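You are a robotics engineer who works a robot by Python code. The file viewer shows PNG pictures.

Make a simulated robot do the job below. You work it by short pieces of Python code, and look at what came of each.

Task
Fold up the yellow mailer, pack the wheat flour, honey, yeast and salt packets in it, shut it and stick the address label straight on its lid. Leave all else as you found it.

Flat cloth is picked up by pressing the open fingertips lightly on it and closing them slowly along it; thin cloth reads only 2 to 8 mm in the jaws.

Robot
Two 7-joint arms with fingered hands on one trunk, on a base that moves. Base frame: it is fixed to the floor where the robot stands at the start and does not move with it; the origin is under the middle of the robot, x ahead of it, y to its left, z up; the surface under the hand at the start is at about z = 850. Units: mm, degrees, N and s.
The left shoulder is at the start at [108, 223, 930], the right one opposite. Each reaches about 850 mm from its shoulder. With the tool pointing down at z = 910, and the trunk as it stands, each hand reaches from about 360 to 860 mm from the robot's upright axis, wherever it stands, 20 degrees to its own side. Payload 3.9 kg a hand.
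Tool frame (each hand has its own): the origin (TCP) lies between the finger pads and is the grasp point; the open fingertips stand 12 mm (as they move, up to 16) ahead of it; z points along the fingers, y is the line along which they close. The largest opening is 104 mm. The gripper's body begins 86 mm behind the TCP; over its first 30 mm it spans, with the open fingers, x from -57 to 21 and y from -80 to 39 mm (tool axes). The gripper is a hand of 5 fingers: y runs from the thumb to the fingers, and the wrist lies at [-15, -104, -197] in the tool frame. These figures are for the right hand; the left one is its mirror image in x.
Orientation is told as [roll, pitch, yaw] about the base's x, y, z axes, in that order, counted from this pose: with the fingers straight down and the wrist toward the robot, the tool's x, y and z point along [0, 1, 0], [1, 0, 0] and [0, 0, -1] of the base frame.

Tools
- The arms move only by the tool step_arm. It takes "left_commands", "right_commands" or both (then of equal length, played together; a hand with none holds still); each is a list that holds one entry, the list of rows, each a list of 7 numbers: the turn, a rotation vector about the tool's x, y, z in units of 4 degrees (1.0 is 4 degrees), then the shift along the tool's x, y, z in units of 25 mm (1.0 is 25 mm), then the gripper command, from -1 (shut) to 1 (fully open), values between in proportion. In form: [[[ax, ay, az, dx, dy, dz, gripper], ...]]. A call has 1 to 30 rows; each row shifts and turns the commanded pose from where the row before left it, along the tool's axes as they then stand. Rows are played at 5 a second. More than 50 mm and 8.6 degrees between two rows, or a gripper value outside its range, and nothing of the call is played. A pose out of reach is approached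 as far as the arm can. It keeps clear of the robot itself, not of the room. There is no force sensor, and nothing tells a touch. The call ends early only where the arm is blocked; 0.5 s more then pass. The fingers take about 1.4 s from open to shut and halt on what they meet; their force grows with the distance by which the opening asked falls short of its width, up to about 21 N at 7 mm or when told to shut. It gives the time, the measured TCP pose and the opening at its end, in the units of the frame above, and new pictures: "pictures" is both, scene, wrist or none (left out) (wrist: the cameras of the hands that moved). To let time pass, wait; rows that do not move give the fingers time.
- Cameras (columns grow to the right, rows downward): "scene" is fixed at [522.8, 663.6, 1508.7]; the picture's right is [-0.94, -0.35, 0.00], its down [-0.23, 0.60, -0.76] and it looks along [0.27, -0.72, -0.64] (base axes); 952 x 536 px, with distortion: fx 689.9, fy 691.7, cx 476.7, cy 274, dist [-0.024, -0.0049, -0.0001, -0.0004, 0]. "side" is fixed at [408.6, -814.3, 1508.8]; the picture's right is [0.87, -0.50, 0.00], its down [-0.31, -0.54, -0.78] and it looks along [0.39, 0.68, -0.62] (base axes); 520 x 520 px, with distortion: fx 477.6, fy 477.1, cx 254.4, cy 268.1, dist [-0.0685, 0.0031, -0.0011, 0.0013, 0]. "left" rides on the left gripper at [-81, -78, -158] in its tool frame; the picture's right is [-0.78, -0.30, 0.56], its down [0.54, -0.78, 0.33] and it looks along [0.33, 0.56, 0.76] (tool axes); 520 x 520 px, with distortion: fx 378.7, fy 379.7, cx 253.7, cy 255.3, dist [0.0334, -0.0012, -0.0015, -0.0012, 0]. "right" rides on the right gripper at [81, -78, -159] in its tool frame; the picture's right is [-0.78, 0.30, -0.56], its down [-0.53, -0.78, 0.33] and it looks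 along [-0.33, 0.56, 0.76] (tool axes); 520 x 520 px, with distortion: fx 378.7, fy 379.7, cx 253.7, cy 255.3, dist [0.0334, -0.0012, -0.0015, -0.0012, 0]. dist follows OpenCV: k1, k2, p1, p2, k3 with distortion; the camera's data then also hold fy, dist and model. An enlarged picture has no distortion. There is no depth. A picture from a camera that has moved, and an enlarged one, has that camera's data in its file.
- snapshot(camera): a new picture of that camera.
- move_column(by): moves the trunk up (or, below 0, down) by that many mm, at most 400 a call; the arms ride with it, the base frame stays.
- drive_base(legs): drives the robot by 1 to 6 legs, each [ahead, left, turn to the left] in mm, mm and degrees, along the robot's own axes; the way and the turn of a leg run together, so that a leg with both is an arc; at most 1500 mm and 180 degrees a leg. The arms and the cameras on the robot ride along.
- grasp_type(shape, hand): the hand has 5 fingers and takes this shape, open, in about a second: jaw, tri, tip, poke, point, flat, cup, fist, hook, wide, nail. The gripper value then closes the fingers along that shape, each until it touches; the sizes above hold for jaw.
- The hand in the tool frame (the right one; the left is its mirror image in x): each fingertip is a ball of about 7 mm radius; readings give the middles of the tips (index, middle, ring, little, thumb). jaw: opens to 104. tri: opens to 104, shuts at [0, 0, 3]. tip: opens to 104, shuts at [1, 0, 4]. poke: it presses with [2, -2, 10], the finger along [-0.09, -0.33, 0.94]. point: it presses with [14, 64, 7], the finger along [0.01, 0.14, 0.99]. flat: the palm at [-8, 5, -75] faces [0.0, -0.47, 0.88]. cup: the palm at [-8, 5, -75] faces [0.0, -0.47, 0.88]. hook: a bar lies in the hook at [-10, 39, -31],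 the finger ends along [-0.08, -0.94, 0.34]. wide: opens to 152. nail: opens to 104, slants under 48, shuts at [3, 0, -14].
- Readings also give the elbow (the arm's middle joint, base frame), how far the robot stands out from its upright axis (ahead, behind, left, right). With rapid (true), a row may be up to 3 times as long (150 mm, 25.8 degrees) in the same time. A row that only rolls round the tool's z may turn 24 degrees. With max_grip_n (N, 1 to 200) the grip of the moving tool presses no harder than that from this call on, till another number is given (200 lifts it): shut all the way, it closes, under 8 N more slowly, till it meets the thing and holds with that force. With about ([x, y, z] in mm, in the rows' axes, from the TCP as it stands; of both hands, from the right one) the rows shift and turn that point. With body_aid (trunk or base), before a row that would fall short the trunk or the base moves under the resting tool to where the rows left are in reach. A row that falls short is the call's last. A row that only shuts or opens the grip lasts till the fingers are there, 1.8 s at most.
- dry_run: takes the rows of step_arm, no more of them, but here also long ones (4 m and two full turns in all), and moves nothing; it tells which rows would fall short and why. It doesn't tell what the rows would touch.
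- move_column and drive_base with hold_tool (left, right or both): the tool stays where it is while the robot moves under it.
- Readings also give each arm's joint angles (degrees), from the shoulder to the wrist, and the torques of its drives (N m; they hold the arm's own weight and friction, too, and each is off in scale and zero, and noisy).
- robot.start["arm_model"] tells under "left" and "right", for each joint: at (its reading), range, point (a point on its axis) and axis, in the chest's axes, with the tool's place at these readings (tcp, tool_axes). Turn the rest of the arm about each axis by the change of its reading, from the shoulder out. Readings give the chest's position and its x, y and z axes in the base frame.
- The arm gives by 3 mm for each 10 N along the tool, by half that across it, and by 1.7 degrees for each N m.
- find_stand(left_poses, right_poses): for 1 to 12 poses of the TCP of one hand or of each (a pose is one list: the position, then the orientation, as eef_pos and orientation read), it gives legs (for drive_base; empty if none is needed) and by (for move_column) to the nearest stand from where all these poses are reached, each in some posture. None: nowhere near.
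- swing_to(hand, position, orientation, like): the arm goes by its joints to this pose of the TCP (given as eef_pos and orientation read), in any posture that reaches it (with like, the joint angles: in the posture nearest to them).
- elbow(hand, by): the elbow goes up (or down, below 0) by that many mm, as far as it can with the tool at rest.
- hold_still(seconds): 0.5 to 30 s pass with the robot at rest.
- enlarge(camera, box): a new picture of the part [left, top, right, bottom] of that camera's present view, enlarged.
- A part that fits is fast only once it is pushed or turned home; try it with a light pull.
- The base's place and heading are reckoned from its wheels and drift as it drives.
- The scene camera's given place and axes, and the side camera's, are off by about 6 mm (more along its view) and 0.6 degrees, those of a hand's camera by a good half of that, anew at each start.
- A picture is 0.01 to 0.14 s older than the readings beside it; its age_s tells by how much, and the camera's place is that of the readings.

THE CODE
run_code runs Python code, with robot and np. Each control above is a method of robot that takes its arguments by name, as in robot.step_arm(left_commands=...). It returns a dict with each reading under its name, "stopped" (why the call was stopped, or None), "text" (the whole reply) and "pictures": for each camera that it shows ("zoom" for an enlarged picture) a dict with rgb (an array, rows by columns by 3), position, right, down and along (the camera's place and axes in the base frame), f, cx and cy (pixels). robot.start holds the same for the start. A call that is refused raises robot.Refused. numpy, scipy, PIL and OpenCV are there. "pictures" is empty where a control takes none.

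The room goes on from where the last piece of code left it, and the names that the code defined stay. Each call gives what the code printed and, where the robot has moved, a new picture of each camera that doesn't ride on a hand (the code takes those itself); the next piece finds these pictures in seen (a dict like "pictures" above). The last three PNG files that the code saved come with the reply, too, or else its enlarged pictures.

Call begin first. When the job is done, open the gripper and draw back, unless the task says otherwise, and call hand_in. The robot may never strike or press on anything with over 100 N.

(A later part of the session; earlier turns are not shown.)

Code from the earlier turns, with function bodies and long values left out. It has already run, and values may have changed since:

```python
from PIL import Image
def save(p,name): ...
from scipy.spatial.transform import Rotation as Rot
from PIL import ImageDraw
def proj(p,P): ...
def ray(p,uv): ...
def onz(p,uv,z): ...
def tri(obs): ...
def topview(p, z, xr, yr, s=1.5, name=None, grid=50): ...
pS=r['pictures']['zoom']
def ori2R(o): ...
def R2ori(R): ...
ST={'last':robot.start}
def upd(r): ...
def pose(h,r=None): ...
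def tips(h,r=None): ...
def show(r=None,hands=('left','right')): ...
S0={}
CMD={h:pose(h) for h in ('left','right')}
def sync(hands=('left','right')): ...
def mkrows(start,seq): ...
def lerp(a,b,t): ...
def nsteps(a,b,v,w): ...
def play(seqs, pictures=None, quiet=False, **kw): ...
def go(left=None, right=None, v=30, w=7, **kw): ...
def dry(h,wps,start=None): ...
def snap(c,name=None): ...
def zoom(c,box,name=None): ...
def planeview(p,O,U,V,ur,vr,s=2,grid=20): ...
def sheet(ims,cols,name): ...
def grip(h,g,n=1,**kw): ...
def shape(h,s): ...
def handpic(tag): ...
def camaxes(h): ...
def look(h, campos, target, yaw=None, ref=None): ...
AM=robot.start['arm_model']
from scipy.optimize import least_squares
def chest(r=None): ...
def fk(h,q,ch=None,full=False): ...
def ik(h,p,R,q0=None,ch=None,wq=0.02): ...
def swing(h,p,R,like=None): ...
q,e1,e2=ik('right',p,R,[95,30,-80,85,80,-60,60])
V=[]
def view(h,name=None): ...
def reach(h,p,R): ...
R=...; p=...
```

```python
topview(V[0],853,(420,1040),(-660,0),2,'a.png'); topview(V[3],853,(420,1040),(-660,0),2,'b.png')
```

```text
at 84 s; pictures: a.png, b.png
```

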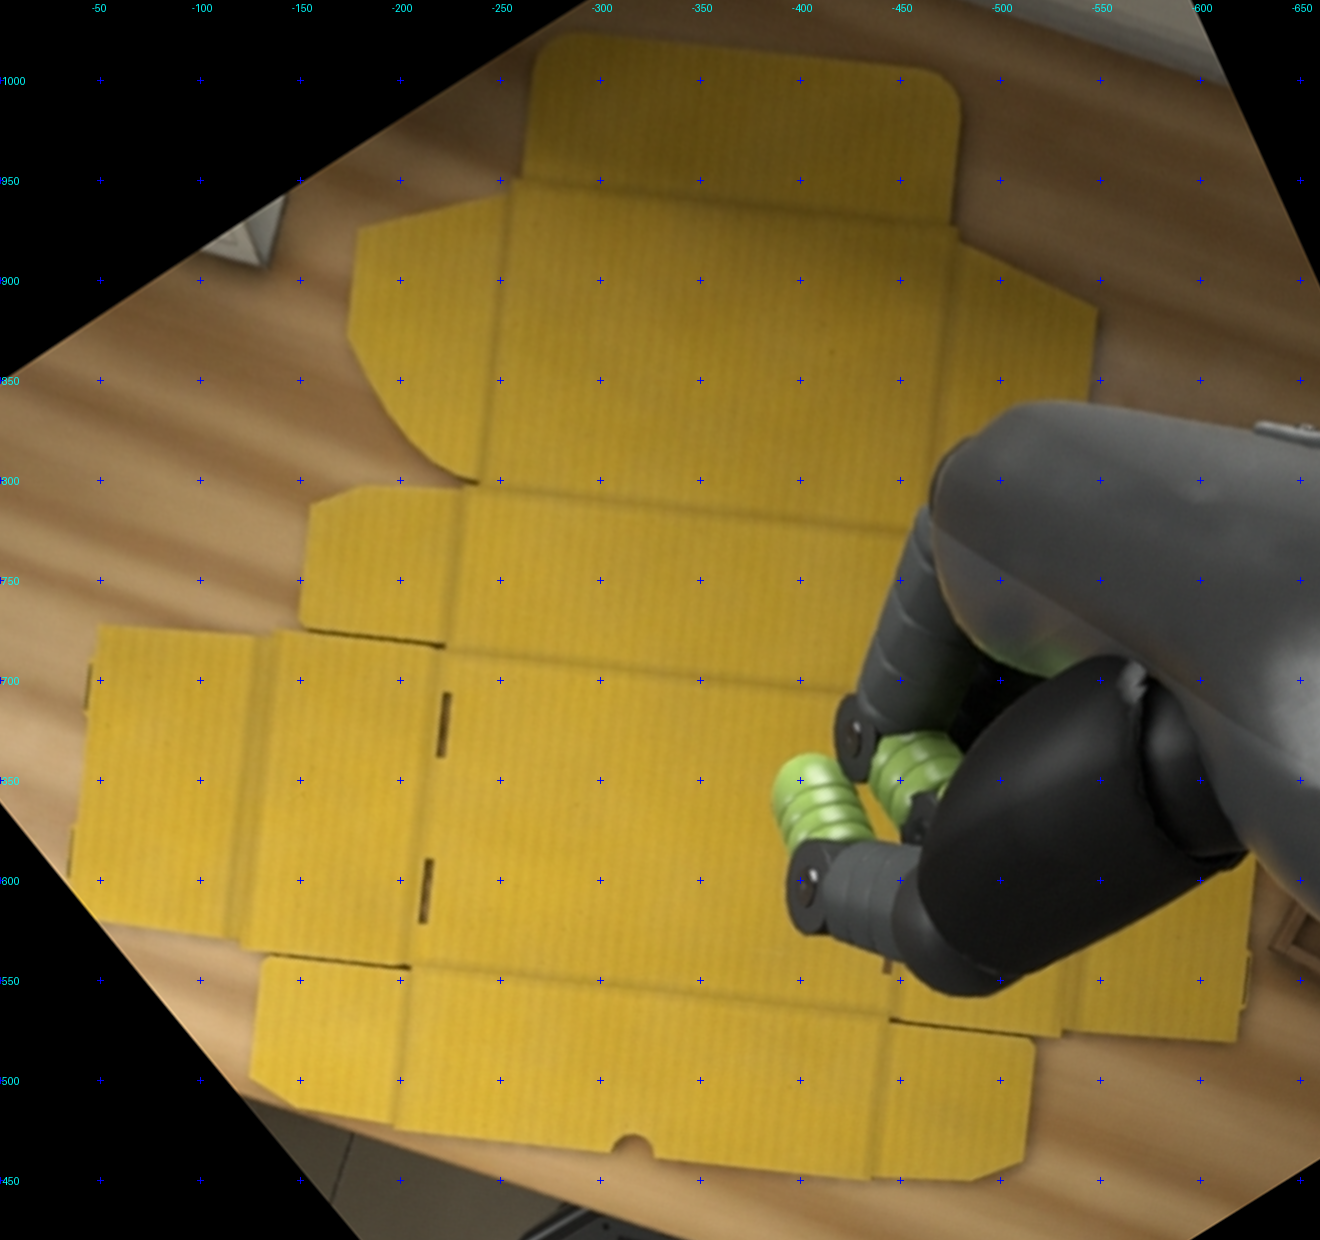

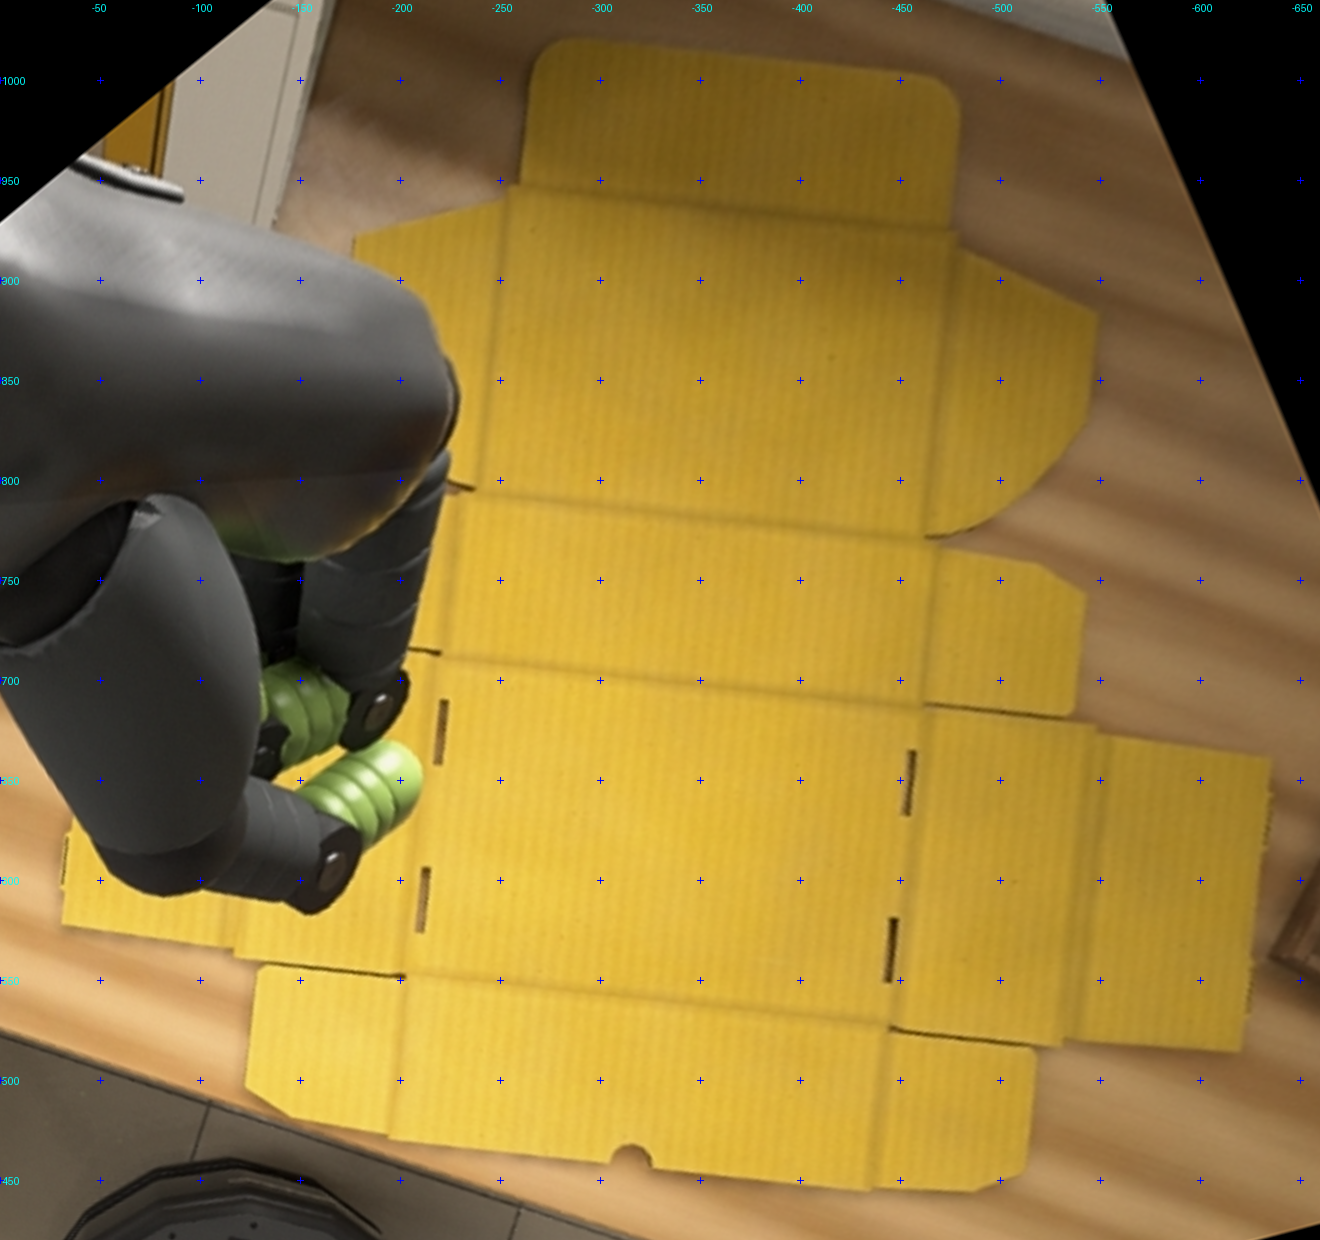

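```python
def Rz(a): return Rot.from_euler('z',a,degrees=True).as_matrix()
def Ry(a): return Rot.from_euler('y',a,degrees=True).as_matrix()
def Rx(a): return Rot.from_euler('x',a,degrees=True).as_matrix()
c0=np.array([619.4,-333,0]);
pts=dict(fwR=(872,1190),fwL=(388,1138),e1=(975,1191),e2=(1024,1173),e3=(1036,1050),e4=(890,1030),so1=(1063,1047),so2=(1099,725),in1=(1241,1051),in2=(1271,758),in3=(1064,1040),in4=(1100,735),b1=(1074,715),b2=(1086,592),b3=(1040,563),b4=(942,545),d0=(926,538),d1=(970,530),d2=(1030,492),d3=(1088,424),d4=(1099,315),d5=(958,247),lc=(958,233),t0=(950,232),t1=(961,105),t2=(925,75),t3=(570,38),t4=(532,65),t5=(521,185),cf=(640,998),cb=(680,681),cl=(700,516),ct=(730,208),ce=(882,1110),cbe=(931,620),cd=(940,380),cs=(909,870),cs1=(1075,880),cs2=(1088,880),notch=(631,1144),tab=(1250,985))
for k,(u,v) in pts.items(): print(k,(Rz(6.1)@(np.array([1040-v/2,-u/2,0])-c0))[:2],end='; ')
```

```text
fwR [-162.5 -120.9]; fwL [-162.3  122.4]; e1 [-157.5 -172.2]; e2 [-145.9 -195.6]; e3 [ -84.2 -195. ]; e4 [ -82.  -121.4]; so1 [ -81.2 -208.3]; so2 [  80.8 -209.1]; in1 [ -73.8 -297. ]; in2 [  73.5 -296.4]; in3 [ -77.7 -208.4]; in4 [  75.9 -210.1]; b1 [  84.4 -196.1]; b2 [ 146.2 -195.6]; b3 [ 158.2 -171.2]; b4 [ 161.9 -121.5]; d0 [ 164.6 -113.2]; d1 [ 170.9 -134.6]; d2 [ 193.  -162.4]; d3 [ 229.8 -187.6]; d4 [ 284.6 -187.3]; d5 [ 310.9 -113.6]; lc [ 317.9 -112.9]; t0 [ 318.  -108.8]; t1 [ 381.7 -107.5]; t2 [394.7 -88.1]; t3 [394.2  90.4]; t4 [378.8 107.9]; t5 [318.5 107. ]; cf [-79.3   4.6]; cb [80.4  1.6]; cl [163.5   0.4]; ct [318.2   1.8]; ce [-122.2 -121.7]; cbe [ 124.1 -120. ]; cd [ 243.9 -111.7]; cs [  -1.4 -122.3]; cs1 [   2.4 -205.4]; cs2 [   3.1 -211.9]; notch [-152.4    1.3]; tab [ -40.5 -298. ];
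at 84 s; pictures: none, as the robot has not moved
```

```python
from scipy.ndimage import map_coordinates, gaussian_filter
def mir(pl,sx=1,sy=1): return [(x*sx,y*sy) for x,y in pl]
def build():
    Pn={}
    Pn['base']=(None,None,None,[(-80,-122.5),(80,-122.5),(80,122.5),(-80,122.5)])
    Pn['front']=('base',(-80,0),(0,1),[(-80,121),(-162.5,121.5),(-162.5,11),(-155,8),(-152,0),(-155,-8),(-162.5,-11),(-162.5,-121.5),(-80,-121)])
    Pn['back']=('base',(80,0),(0,-1),[(80,121),(163,121.5),(163,-121.5),(80,-121)])
    Pn['lid']=('back',(163,0),(0,-1),[(163,112),(318,112),(318,-112),(163,-112)])
    Pn['tuck']=('lid',(318,0),(0,-1),[(318,108),(378,107.5),(390,101),(394.5,89),(394.5,-89),(390,-101),(378,-107.5),(318,-108)])
    ear=[(82.5,121),(83.5,195.5),(146,195.5),(158,171.5),(162,121.5)]
    for s,n in ((1,'L'),(-1,'R')):
        Pn['fear'+n]=('front',(0,121*s),(s,0),mir(ear,-1,s))
        Pn['bear'+n]=('back',(0,121*s),(s,0),mir(ear,1,s))
        Pn['side'+n]=('base',(0,122.5*s),(s,0),mir([(-81,122.5),(-81,205.5),(81,205.5),(81,122.5)],1,s))
        Pn['spine'+n]=('side'+n,(0,205.5*s),(s,0),mir([(-77,205.5),(-77,212),(77,212),(77,205.5)],1,s))
        Pn['inner'+n]=('spine'+n,(0,212*s),(s,0),mir([(-77,212),(-73.7,296.7),(73.7,296.7),(77,212)],1,s))
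        Pn['dust'+n]=('lid',(0,112*s),(s,0),mir([(164.6,112),(170.9,134.6),(193,162.4),(229.8,187.5),(284.6,187.5),(311,112)],1,s))
    return Pn
PN=build(); TH=3.0
BOX={'x':619.4,'y':-333,'z':853.,'yaw':-6.1,'roll':0.,'pitch':0.}; ANG={k:0. for k in PN}
def boxT(B=None):
    B=B or BOX; return Rz(B['yaw'])@Ry(B['pitch'])@Rx(B['roll']),np.array([B['x'],B['y'],B['z']])
def panelT(name,B=None,A=None):
    A=ANG if A is None else A
    par,o,ax,_=PN[name]
    if par is None: return boxT(B)
    R,t=panelT(par,B,A); o=np.array([o[0],o[1],-TH/2]); Rl=Rot.from_rotvec(np.array([ax[0],ax[1],0.])*np.radians(A.get(name,0))).as_matrix()
    return R@Rl,t+R@(o-Rl@o)
def ppt(name,xyz,B=None,A=None):
    R,t=panelT(name,B,A); x=np.array(xyz,float)
    if x.shape[-1]==2: x=np.concatenate([x,np.zeros(x.shape[:-1]+(1,))],-1)
    return x@R.T+t
CORR={c:np.zeros(6) for c in ('left','right','scene','side')}
def cor(p,c=None,d=None):
    c=c or p.get('h'); d=CORR[c] if d is None else d
    C=np.stack([p['right'],p['down'],p['along']],1); u,s,vt=np.linalg.svd(C); C=u@vt
    q=dict(p); q['position']=np.asarray(p['position'])+C@d[:3]; C=C@Rot.from_rotvec(np.radians(d[3:])).as_matrix()
    q['right'],q['down'],q['along']=C.T; return q
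def overlay(p,name=None,B=None,A=None,sc=1,only=None,extra=None,col=(255,0,0)):
    I=Image.fromarray(np.asarray(p['rgb']).astype(np.uint8))
    if sc!=1: I=I.resize((int(I.width*sc),int(I.height*sc)),Image.BICUBIC)
    D=ImageDraw.Draw(I)
    for k,v in PN.items():
        if only and k not in only: continue
        pl=np.array(v[3]+v[3][:1],float)
        uv=(proj(p,ppt(k,pl,B,A))+.5)*sc
        for a,b in zip(uv[:-1],uv[1:]):
            if a[0]>-5e3 and b[0]>-5e3: D.line([*a,*b],fill=col)
    if extra is not None:
        for u,v in (proj(p,extra)+.5)*sc: D.ellipse([u-2,v-2,u+2,v+2],outline=(0,255,255))
    if name: I.save(name)
    return I
# outer edges of the flat blank: (a,b) with outward normal away from the panel centre
def outer():
    E=[((-162.5,20),(-162.5,115),'front'),((325,108),(372,107.6),'tuck'),((394.5,5),(394.5,82),'tuck'),((88,195.5),(142,195.5),'bearL'),((-88,195.5),(-142,195.5),'fearL'),((158.3,168),(161.5,128),'bearL'),((-158.3,168),(-161.5,128),'fearL'),
       ((76.8,218),(73.9,292),'innerL'),((-76.8,218),(-73.9,292),'innerL'),((-20,296.7),(20,296.7),'innerL'),((234,187.5),(280,187.5),'dustL'),((286,183.5),(309,118),'dustL')]
    S=[]
    for j,(a,b,pn) in enumerate(E):
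        a=np.array(a,float);b=np.array(b,float); c=np.mean(PN[pn][3],0); n=np.array([b[1]-a[1],a[0]-b[0]]); n/=np.linalg.norm(n)
        if n@(a-c)<0: n=-n
        for t in np.linspace(0,1,6):
            for s in (1,-1): S.append((j,(a+(b-a)*t)*[1,s],n*[1,s]))
    return S
SAMP=outer()
def edgeobs(p,rng):
    im=np.asarray(p['rgb']).astype(float); Y=gaussian_filter(im[...,1]-im[...,2],0.6); Q=gaussian_filter((im[...,1]-im[...,2])/(im[...,0]+5),0.8); out=[]
    ts=np.arange(-rng,rng+.01,0.2)
    for i,(j,x,n) in enumerate(SAMP):
        uv=proj(p,ppt('base',x+ts[:,None]*n))
        if uv.min()<3 or uv[:,0].max()>im.shape[1]-4 or uv[:,1].max()>im.shape[0]-4: continue
        y=map_coordinates(Y,uv[:,::-1].T,order=1); q=map_coordinates(Q,uv[:,::-1].T,order=1); rr=map_coordinates(im[...,0]-im[...,2],uv[:,::-1].T,order=1)
        if q[0]<0.52 or q[-1]>0.45 or rr[-1]<25: continue
        g=-np.gradient(gaussian_filter(y,2)); k=np.argmax(g)
        if 2<k<len(ts)-3: out.append((i,uv[k]))
    return out
S0['scene']['h']='scene'; S0['mail']['h']='scene'; S0['side']['h']='side'; pS['h']='side'
ALL=V+[S0['mail'],pS]
CORR['scene'][3:]=[0.6,-0.5,0]
for c in ('scene',):
    print(proj(cor(S0['mail']),ppt('base',[(42.2,117.7),(-42.2,117.7),(42.2,-117.7),(-42.2,-117.7)])))
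def fixinit(p,c,X,uv):
    s=least_squares(lambda d:np.concatenate([(proj(cor(p,c,d),X)-uv).ravel(),d[:3]/6,d[3:]/0.6]),np.zeros(6)); CORR[c]=s.x; print(c,s.x,s.fun[:-6])
fixinit(S0['mail'],'scene',ppt('base',[(42.2,117.7),(-42.2,117.7),(42.2,-117.7),(-42.2,-117.7),(284.6,187.5),(-73.7,296.7),(73.7,-296.7)]),np.array([(479,295),(602,332),(587,130),(697,158),(108,251),(562,519),(616,22)]))
fixinit(pS,'side',ppt('base',[(42.2,117.7),(-42.2,117.7),(42.2,-117.7),(-42.2,-117.7),(284.6,-187.5)]),np.array([(180,197),(119,216),(256,336),(184,365),(474,309)]))
sheet([overlay(cor(S0['mail'])),overlay(cor(pS))],2,'a.png')
```

```text
[[481.8 291.3]
 [607.9 326.8]
 [589.4 123.3]
 [701.4 150. ]]
scene [ -0.4   2.6 -13.2   0.7  -0.4  -0.6] [-0.4 -0.2  0.5 -0.9 -0.   0.1  0.4 -0.2 -0.2 -0.2  0.1  1.1 -0.4  0.2]
side [-0.   0.6 -9.8  0.   0.   0.3] [-0.4 -0.4 -0.  -0.3 -0.2  0.5  0.1  0.1  0.5  0.1]
at 84 s; pictures: a.png
```

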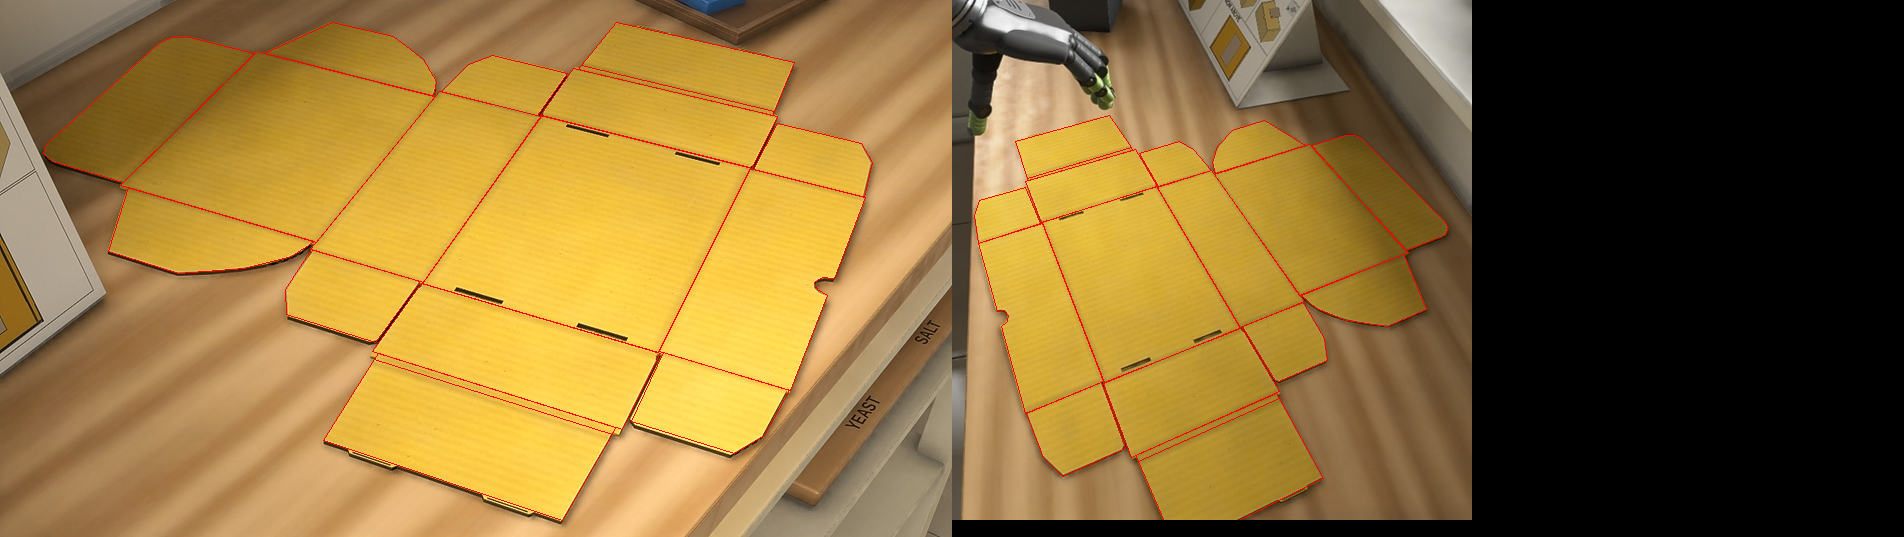

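```python
def bundle(views,rng,zfix=None):
    obs=[edgeobs(cor(p),rng) for p in views]; print([len(o) for o in obs])
    cams=['left','right','scene','side']; nE=max(s[0] for s in SAMP)+1
    def unpack(x):
        B=dict(BOX); B.update(x=x[0],y=x[1],z=x[2],yaw=x[3]); return B,x[4],{c:x[5+6*i:11+6*i] for i,c in enumerate(cams)},x[29:29+nE],x[29+nE:].reshape(-1,6)
    def f(x,parts=False):
        B,sc,C,off,dv=unpack(x); R,t=boxT(B); res=[]
        for p,ob,d in zip(views,obs,dv):
            q=cor(p,d=C[p['h']]+d)
            X=np.array([np.r_[SAMP[i][1]*(1+sc/100)+SAMP[i][2]*off[SAMP[i][0]],0] for i,_ in ob])@R.T+t
            N=np.array([np.r_[SAMP[i][2],0] for i,_ in ob])@R.T; T=np.cross(N,[0,0,1.])
            u0=proj(q,X); ut=proj(q,X+T)-u0; ut/=np.linalg.norm(ut,axis=1)[:,None]
            e=np.array([u for _,u in ob])-u0; res.append((e[:,0]*ut[:,1]-e[:,1]*ut[:,0])/0.5)
        if parts: return res
        for c in cams: k=(3,3,3,.35,.35,.35) if c in('left','right') else (6,6,10,.6,.6,.6); res.append(C[c]/np.array(k))
        res+= [off/1.0,(dv/np.array([.4,.4,.4,.08,.08,.08])).ravel()]
        if zfix: res.append([(B['z']-zfix)/0.2])
        return np.concatenate(res)
    x0=np.r_[BOX['x'],BOX['y'],BOX['z'],BOX['yaw'],0,np.concatenate([CORR[c] for c in cams]),np.zeros(nE+6*len(views))]
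    s=least_squares(f,x0,loss='soft_l1',f_scale=1.5)
    B,sc,C,off,dv=unpack(s.x); BOX.update(B); CORR.update(C)
    print(B,'scale%',sc,'off',off,'rms',[round(float(np.std(r))*.5,2) for r in f(s.x,True)])
    for c in cams: print(c,np.round(C[c],2).tolist())
bundle(ALL,7); bundle(ALL,3.5)
```

```text
[62, 54, 69, 39, 8, 13, 10, 38, 50]
{'x': np.float64(623.1448347446056), 'y': np.float64(-333.27278486179165), 'z': np.float64(852.8479161600817), 'yaw': np.float64(-6.050322266159412), 'roll': 0.0, 'pitch': 0.0} scale% -0.4277707243349791 off [ 0.6  0.1  0.7  0.3  0.3 -1.1 -0.8 -0.4 -0.  -0.8 -0.6  0.6] rms [0.15, 0.18, 0.17, 0.14, 0.13, 0.11, 0.14, 0.16, 0.13]
left [-0.44, -2.81, 1.84, 0.08, -0.15, -0.07]
right [-0.55, -0.52, -0.38, 0.0, 0.06, -0.12]
scene [0.24, -2.95, -8.56, 0.5, -0.56, -0.65]
side [2.5, 3.55, -4.94, 0.21, 0.04, 0.08]
[13, 15, 15, 12, 4, 2, 4, 7, 7]
{'x': np.float64(623.2585079098991), 'y': np.float64(-332.95071873613017), 'z': np.float64(852.647146104599), 'yaw': np.float64(-6.168619557896018), 'roll': 0.0, 'pitch': 0.0} scale% -0.19227479231786143 off [ 0.6  0.1 -0.1  0.6  0.2 -0.  -0.7 -0.1 -0.1 -0.2  0.  -0. ] rms [0.14, 0.09, 0.12, 0.07, 0.09, 0.01, 0.21, 0.06, 0.11]
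left [0.06, -0.88, 3.64, 0.15, -0.16, 0.12]
right [-0.29, -0.67, -0.74, -0.01, 0.0, 0.02]
scene [0.36, -1.02, -7.17, 0.55, -0.63, -0.19]
side [1.09, 0.38, -3.51, -0.12, 0.11, -0.05]
at 84 s; pictures: none, as the robot has not moved
```

```python
def edgeobs(p,rng):
    im=np.asarray(p['rgb']).astype(float); Y=gaussian_filter(im[...,1]-im[...,2],0.6); Q=gaussian_filter((im[...,1]-im[...,2])/(im[...,0]+5),0.8); out=[]
    ts=np.arange(-rng,rng+.01,0.2)
    for i,(j,x,n) in enumerate(SAMP):
        uv=proj(p,ppt('base',x+ts[:,None]*n))
        if uv.min()<3 or uv[:,0].max()>im.shape[1]-4 or uv[:,1].max()>im.shape[0]-4: continue
        y=map_coordinates(Y,uv[:,::-1].T,order=1); q=map_coordinates(Q,uv[:,::-1].T,order=1); rr=map_coordinates(im[...,0]-im[...,2],uv[:,::-1].T,order=1)
        if q[0]<0.42 or q[0]-q[-1]<0.12 or rr[-1]<25: continue
        g=-np.gradient(gaussian_filter(y,2)); k=np.argmax(g)
        if 2<k<len(ts)-3: out.append((i,uv[k]))
    return out
bundle(ALL,8)
```

```text
[116, 112, 109, 112, 99, 113, 109, 127, 123]
{'x': np.float64(623.25664775841), 'y': np.float64(-331.75871175814336), 'z': np.float64(853.3948505872446), 'yaw': np.float64(-6.034990957293739), 'roll': 0.0, 'pitch': 0.0} scale% -0.5744188364501824 off [ 0.6  0.1  0.7  0.3  0.4 -1.1 -0.8 -0.4  0.  -0.9 -0.7  0.6] rms [0.16, 0.17, 0.15, 0.17, 0.2, 0.22, 0.18, 0.55, 0.15]
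left [-1.04, -2.5, 1.31, 0.07, -0.16, -0.06]
right [-1.47, -1.63, -0.06, 0.0, 0.04, -0.16]
scene [0.33, -3.13, -8.54, 0.48, -0.57, -0.68]
side [1.74, 2.69, -2.89, 0.21, 0.03, 0.05]
at 84 s; pictures: none, as the robot has not moved
```

```python
SC=0.9943
PN={k:(v[0],None if v[1] is None else tuple(np.array(v[1])*SC),v[2],[(x*SC,y*SC) for x,y in v[3]]) for k,v in build().items()}
go(left=([480,20,1180],ori2R([0,0,-20])))
r=upd(robot.move_column(by=-90)); sync(); show()
shape('right','jaw')
def B2W(x,B=None):
    R,t=boxT(B); return R@np.array(x,float)+t
def Bo(roll,pitch,yaw): return Rz(BOX['yaw'])@ori2R([roll,pitch,yaw])
p=B2W([0,-30,60]); R=Bo(0,0,0)
print(reach('right',p,R),ik('right',p,R))
go(right=[(p+[0,0,100],R),(p,R)]); show()
```

```text
left at [ 478.6   19.1 1179.7] [ -0.1  -0.2 -20.1] err [-1.4 -0.9 -0.3] 0.2 deg w 0.0
t 88.2 stopped: None base [44.2, -193.3, -14.2] chest [39.9, -192.3, 1118.4]
  left [477.5, 20.5, 1089.3] [0.0, -0.2, -20.1] w 0.0 fist q [88.0, 78.4, -41.9, 128.7, 89.0, -95.9, 42.0] elb [291.0, 304.2, 1119.5]
  right [327.6, -652.8, 1059.8] [0.4, -0.1, -14.0] w 0.1 fist q [72.5, 88.2, -36.4, 124.0, 85.4, -85.6, 35.3] elb [-27.0, -739.6, 1120.5]
True (array([ 80.6,  17.5, -69.5,  83.9,  44.8, -81.3,  52.4]), np.float64(0.009124242131015974), np.float64(0.004161180484210423))
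right at [ 623.3 -359.6  910.5] [-0.1  0.3 -5.8] err [ 3.2  2.  -2.9] 0.4 deg w 102.9
t 93.7 stopped: None base [44.2, -193.3, -14.2] chest [42.7, -190.1, 1118.9]
  left [480.8, 23.1, 1089.8] [-0.1, -0.1, -20.1] w 0.0 fist q [88.1, 78.4, -42.0, 128.7, 89.0, -95.9, 42.1] elb [291.0, 304.2, 1119.5]
  right [623.3, -359.6, 910.5] [-0.1, 0.3, -5.8] w 102.9 jaw q [78.2, 16.8, -66.2, 84.4, 42.3, -83.2, 50.8] elb [303.4, -565.1, 1030.3]
at 94 s; pictures: scene, side
```

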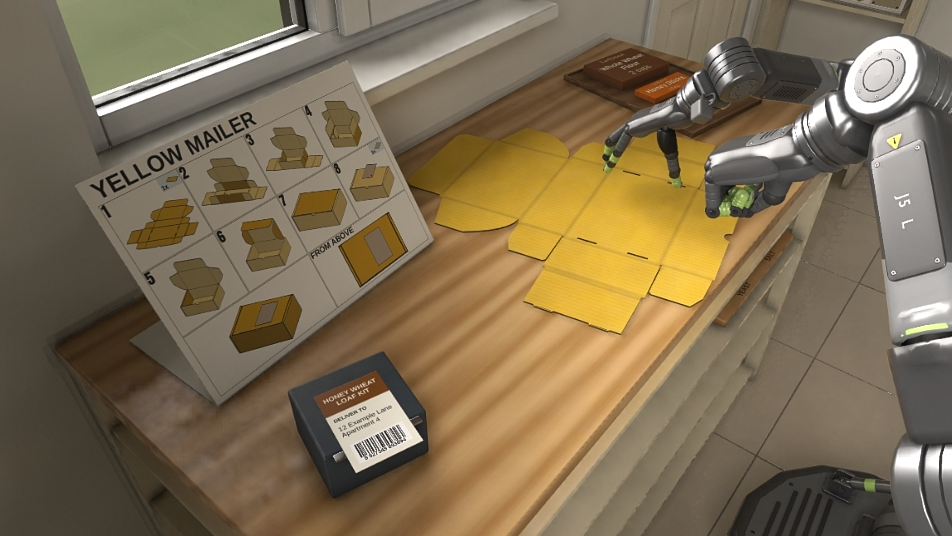

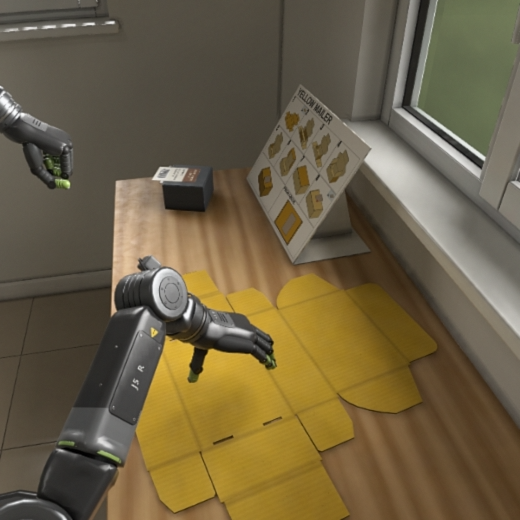

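```python
upd(robot.hold_still(seconds=0.5)); sync(['right'])
p=B2W([0,-30,20]); go(right=(p,R),v=15); upd(robot.hold_still(seconds=0.5)); sync(['right'])
for z in np.arange(869,857,-1.5):
    p=p.copy(); p[2]=z; r=go(right=(p,R),quiet=True)
    print(z,np.array(r['right_eef_pos']),np.array(r['right_orientation']),'tipz',tips('right')[:,2],'tipy',np.array(r['right_fingertips'])[:,1],np.array(r['right_joint torques']))
```

```text
right at [ 619.7 -363.2  872.7] [ 0.  -0.1 -5.8] err [-0.4 -1.6 -0.7] 0.3 deg w 102.9
869.0 [ 619.7 -360.4  869.2] [ 0.   0.1 -6.3] tipz [866.7 865.5 869.4 888.5 867.4] tipy [ 56.4  58.8  59.1  56.7 -60.4] [17.4 -0.1  5.   2.3 -0.8  0.5 -0. ]
867.5 [ 620.3 -362.4  868.1] [ 0.   0.1 -6.3] tipz [865.6 864.4 868.3 887.4 866.3] tipy [ 56.4  58.8  59.1  56.7 -60.4] [17.4 -0.1  5.   1.9 -0.8  0.5 -0. ]
866.0 [ 619.9 -360.6  867.4] [ 0.   0.1 -6.3] tipz [864.9 863.7 867.6 886.7 865.6] tipy [ 56.4  58.8  59.1  56.7 -60.4] [17.5 -1.   4.9  1.9 -0.8  0.5  0. ]
864.5 [ 620.2 -361.6  865.2] [ 0.   0.  -6.3] tipz [862.8 861.6 865.5 884.6 863.3] tipy [ 56.4  58.8  59.1  56.7 -60.4] [17.4 -1.   5.   1.9 -0.8  0.4 -0. ]
863.0 [ 620.1 -360.3  863.6] [ 0.  -0.1 -6.4] tipz [861.3 860.1 864.  883.1 861.6] tipy [ 56.4  58.8  59.1  56.7 -60.4] [16.7 -0.3  4.6  2.2 -0.7  0.4  0. ]
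861.5 [ 620.5 -360.5  863.4] [ 0.  -0.2 -6.4] tipz [861.2 860.  863.9 883.  861.3] tipy [ 56.4  58.8  59.1  56.7 -60.4] [16.1  0.1  4.4  1.4 -0.8  0.3 -0.1]
860.0 [ 619.6 -361.1  864.5] [ 0.1 -0.6 -6.5] tipz [862.7 860.  865.4 884.4 862. ] tipy [ 56.4  60.6  59.1  56.7 -60.4] [14.8  0.1  3.3  1.6 -0.4  0.2  0. ]
858.5 [ 620.3 -360.7  862.7] [ 0.  -0.7 -6.6] tipz [861.  860.8 863.7 882.8 860.1] tipy [ 56.4  58.5  59.1  56.7 -60.4] [14.5 -0.5  3.2  1.3 -0.2  0.  -0. ]
at 100 s; pictures: scene, side
```

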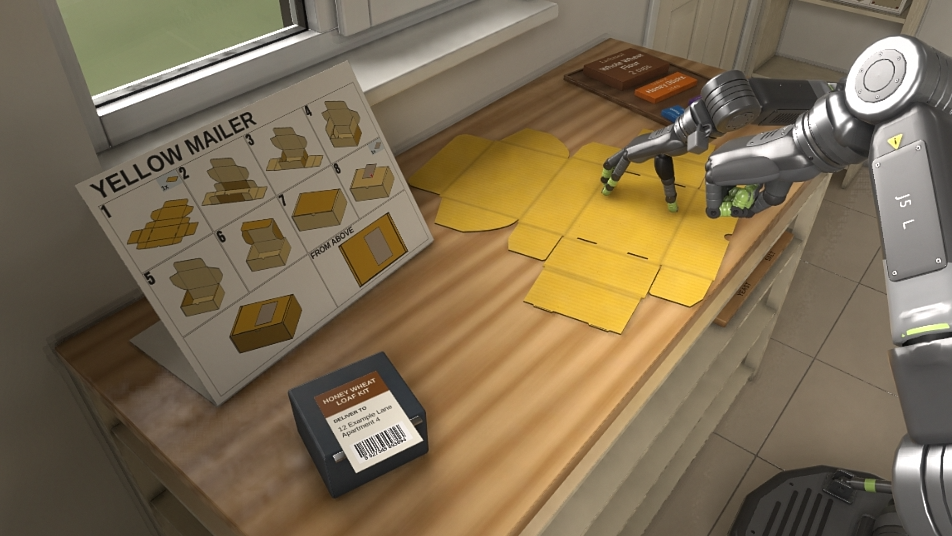

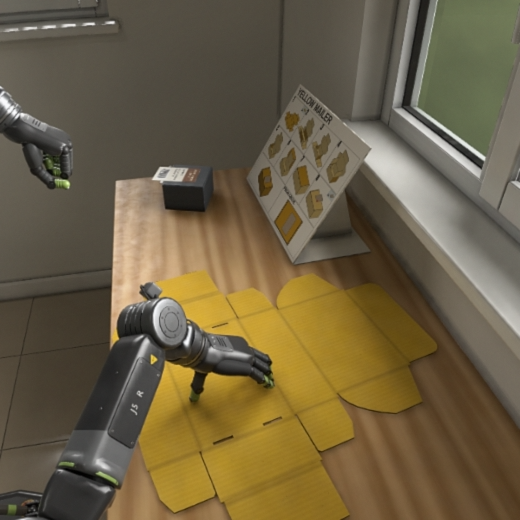

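```python
nC=Rz(-14.5)[:,0]; tC=Rz(-14.5)[:,1]
def C2W(n,t,z): return nC*n+tC*t+np.array([0,0,z])
def W2C(p): p=np.asarray(p); return np.stack([p@nC,p@tC,p[...,2]],-1)
def W2B(p,B=None):
    R,t=boxT(B); return (np.asarray(p)-t)@R
Bn=dict(BOX); c=C2W(632,-130,BOX['z']); Bn.update(x=c[0],y=c[1],yaw=-14.5)
p0,Ra=CMD['right']; p0=p0-[0,0,0.5]
p1=B2W(W2B(p0),Bn); R1=Rz(Bn['yaw']-BOX['yaw'])@Ra
go(right=[(p0,Ra),(p1,R1)],v=6,w=1.5); BOX.update(Bn)
def fz(c,box=None):
    p=zoom(c,box) if box else snap(c); p['h']=c; return cor(p)
SB=[380,60,830,380]; DB=[60,200,460,520]
def both(name='a.png',**kw):
    a=fz('scene',SB); b=fz('side',DB); sheet([overlay(a,**kw),overlay(b,**kw)],2,name); return a,b
a,b=both()
```

```text
right at [ 574.6 -313.4  863.3] [  0.   -1.1 -15.1] err [ 2.8 -0.3  5.3] 1.3 deg w 97.3
at 103 s; pictures: scene, side, a.png
```

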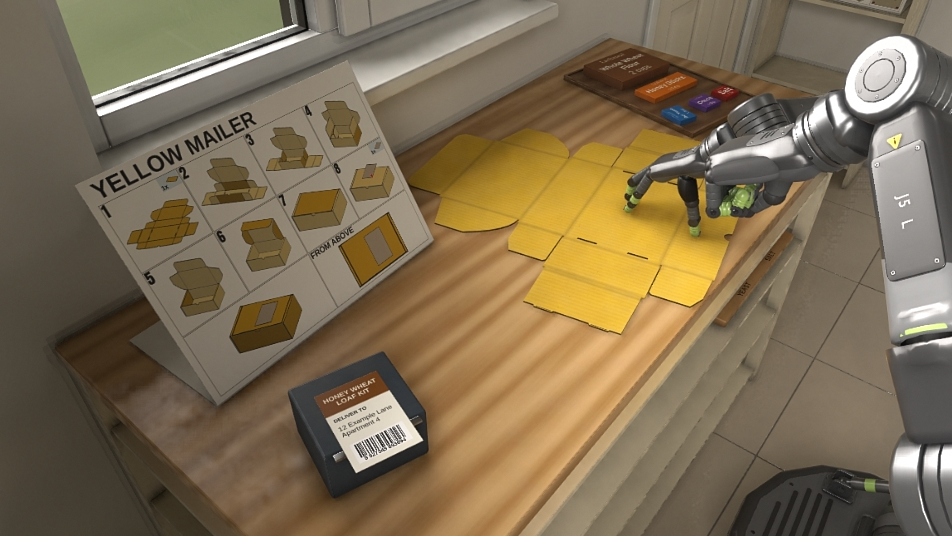

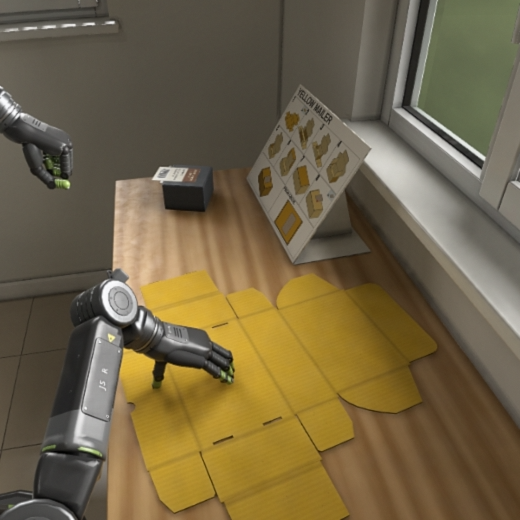

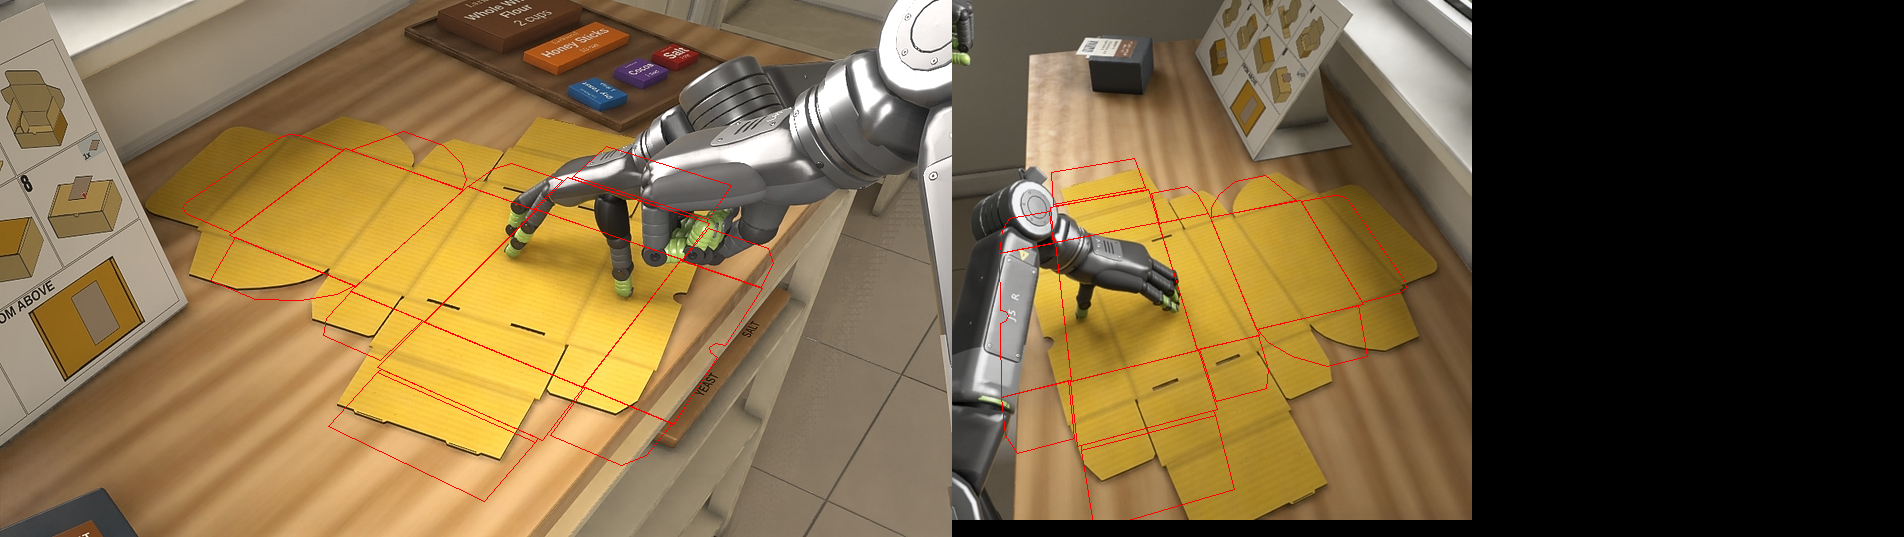

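```python
BOX.update(x=623.26,y=-331.76,yaw=-6.035,z=853.3)
go(right=(CMD['right'][0]+[0,0,60],None))
topview(cor(V[6]),850,(300,1100),(-900,100),1.2,'a.png'); topview(cor(S0['scene']),850,(200,1300),(-1200,600),0.9,'b.png',grid=100)
```

```text
right at [ 571.6 -310.8  918.6] [ -0.1  -0.2 -14.9] err [-0.2  2.3  0.6] 0.5 deg w 97.8
at 107 s; pictures: scene, side, a.png, b.png
```

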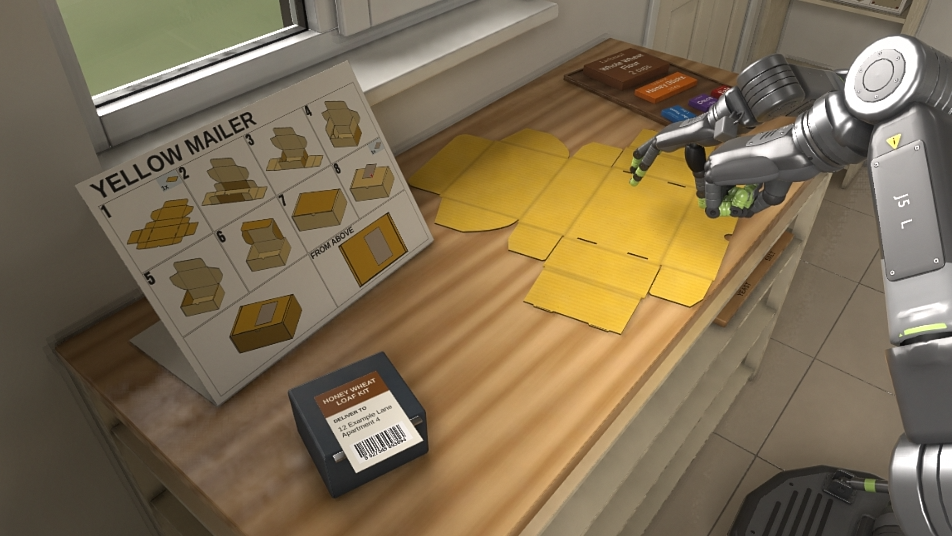

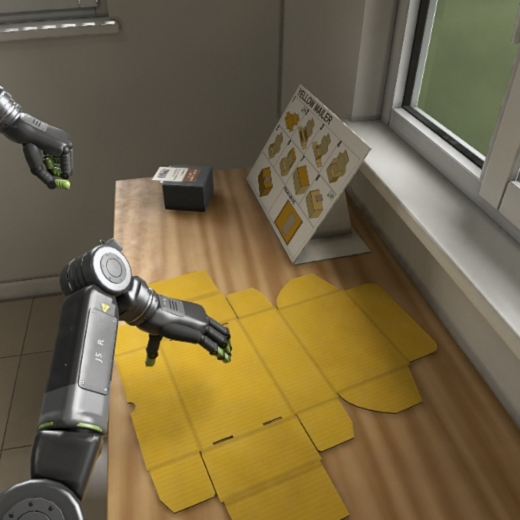

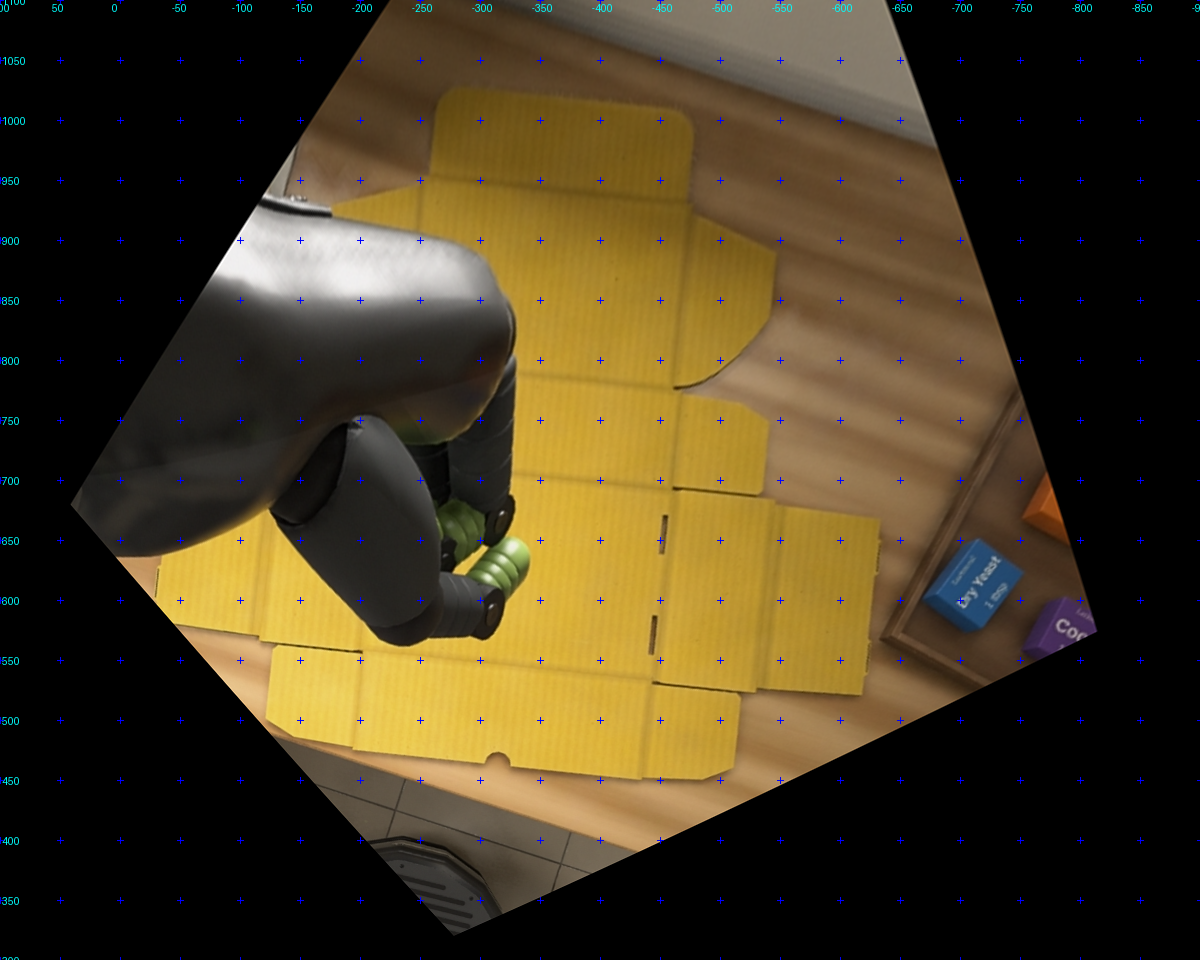

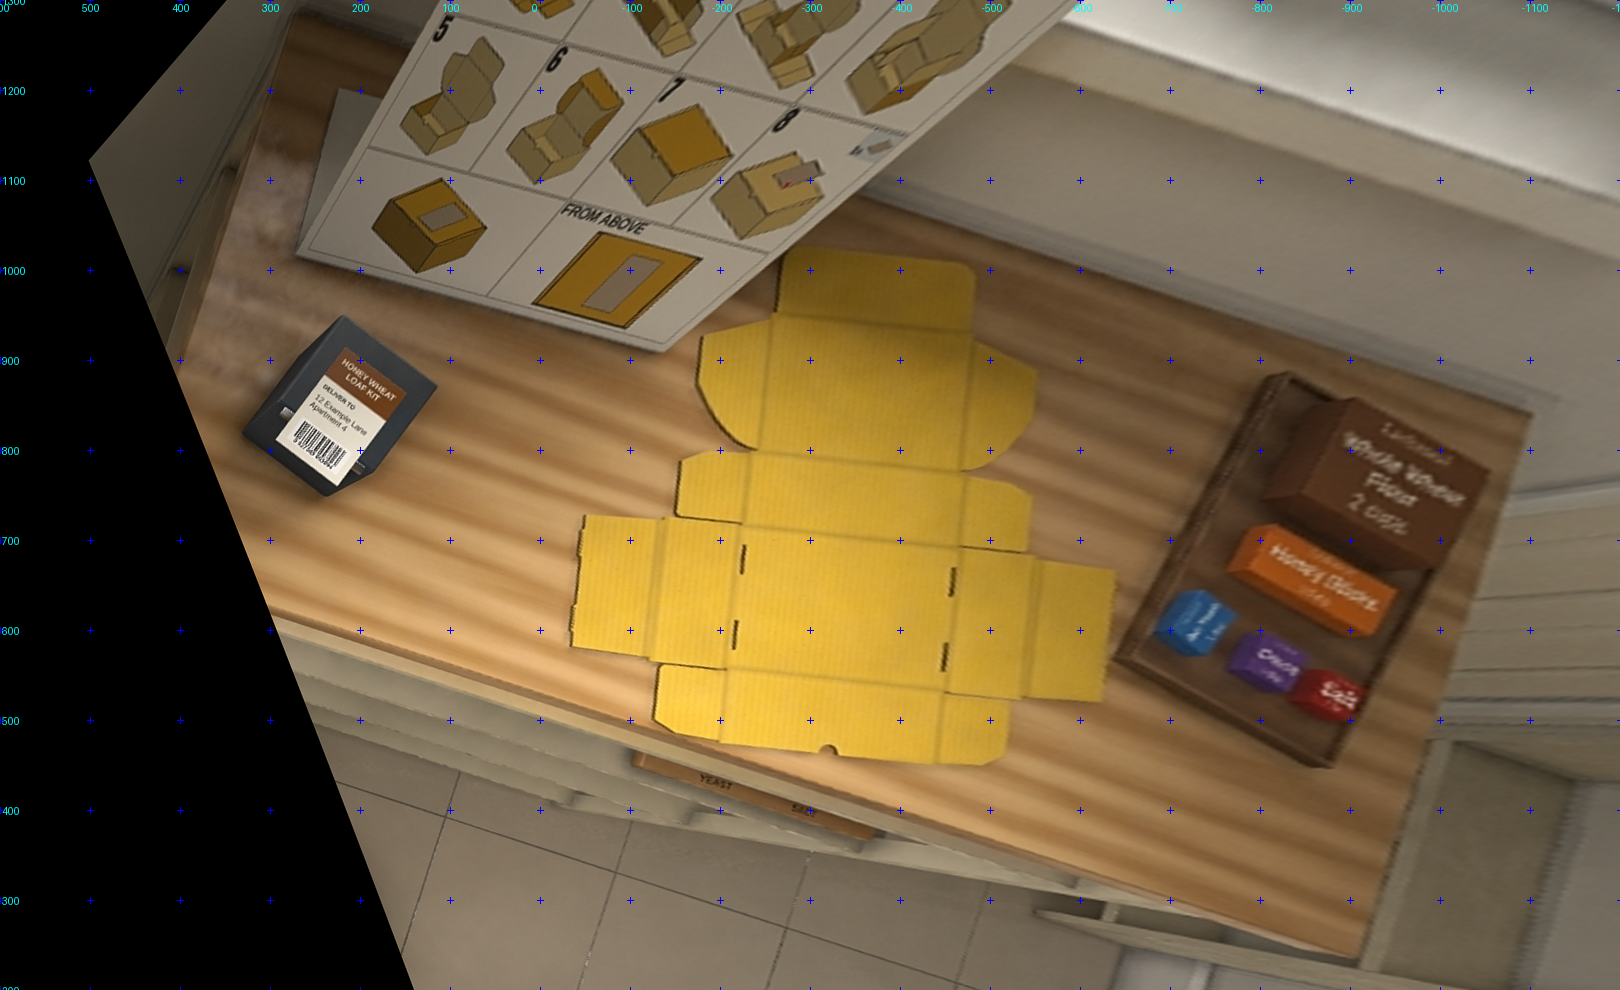

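```python
nC=Rz(-17.6)[:,0]; tC=Rz(-17.6)[:,1]
for yaw in (60,75,90):
    p=B2W([20,-105,8]); R=Bo(0,0,yaw); print(yaw,ik('right',p,R),reach('right',p+[0,0,40],R))
for yaw in (0,-15,-30):
    p=B2W([-145,60,0]); R=Bo(0,-4,yaw); print(yaw,ik('left',p,R),reach('left',p,R))
shape('left','nail'); grip('left',-0.25); upd(robot.hold_still(seconds=1)); print(ST['last']['left_fingertips'],ST['last']['left_width'])
zoom('left',[160,170,360,370],'a.png')
uv=proj(cor(S0['scene']),pose('left')[0])[0]; zoom('scene',[uv[0]-60,uv[1]-45,uv[0]+60,uv[1]+25],'b.png')
```

```text
60 (array([ 70.6,  17.4, -44.8,  56.5,  74.3, -77.1, -43.6]), np.float64(0.01785419397194134), np.float64(0.01016880031238498)) True
75 (array([ 74.6,  12.2, -42.2,  42.9,  77.7, -84.6, -64.1]), np.float64(0.02913519772277644), np.float64(0.014417481295130192)) True
90 (array([ 83. ,   3.6, -39.7,  18.8,  76.6, -91.6, -88.3]), np.float64(0.14035455543552597), np.float64(0.061517585385102526)) True
0 (array([  78. ,   25. ,  -86.7,  120. ,   33.8, -101.1,   96.2]), np.float64(0.011277868850773034), np.float64(0.009100819317298049)) True
-15 (array([ 70.6,  30. , -78.5, 122.5,  30.9, -92.3,  77.2]), np.float64(0.00889245673407248), np.float64(0.0067683870567928905)) True
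-30 (array([ 66.4,  34.4, -72.8, 122.9,  34.7, -81.4,  59.4]), np.float64(0.007360477668843007), np.float64(0.00510462053248284)) True
[[-1.4, 26.9, -14.1], [8.7, -4.4, -47.3], [25.3, -6.8, -55.3], [36.9, -7.6, -62.3], [-0.6, -27.3, -15.3]] 39.9
at 116 s; pictures: scene, side, a.png, b.png
```

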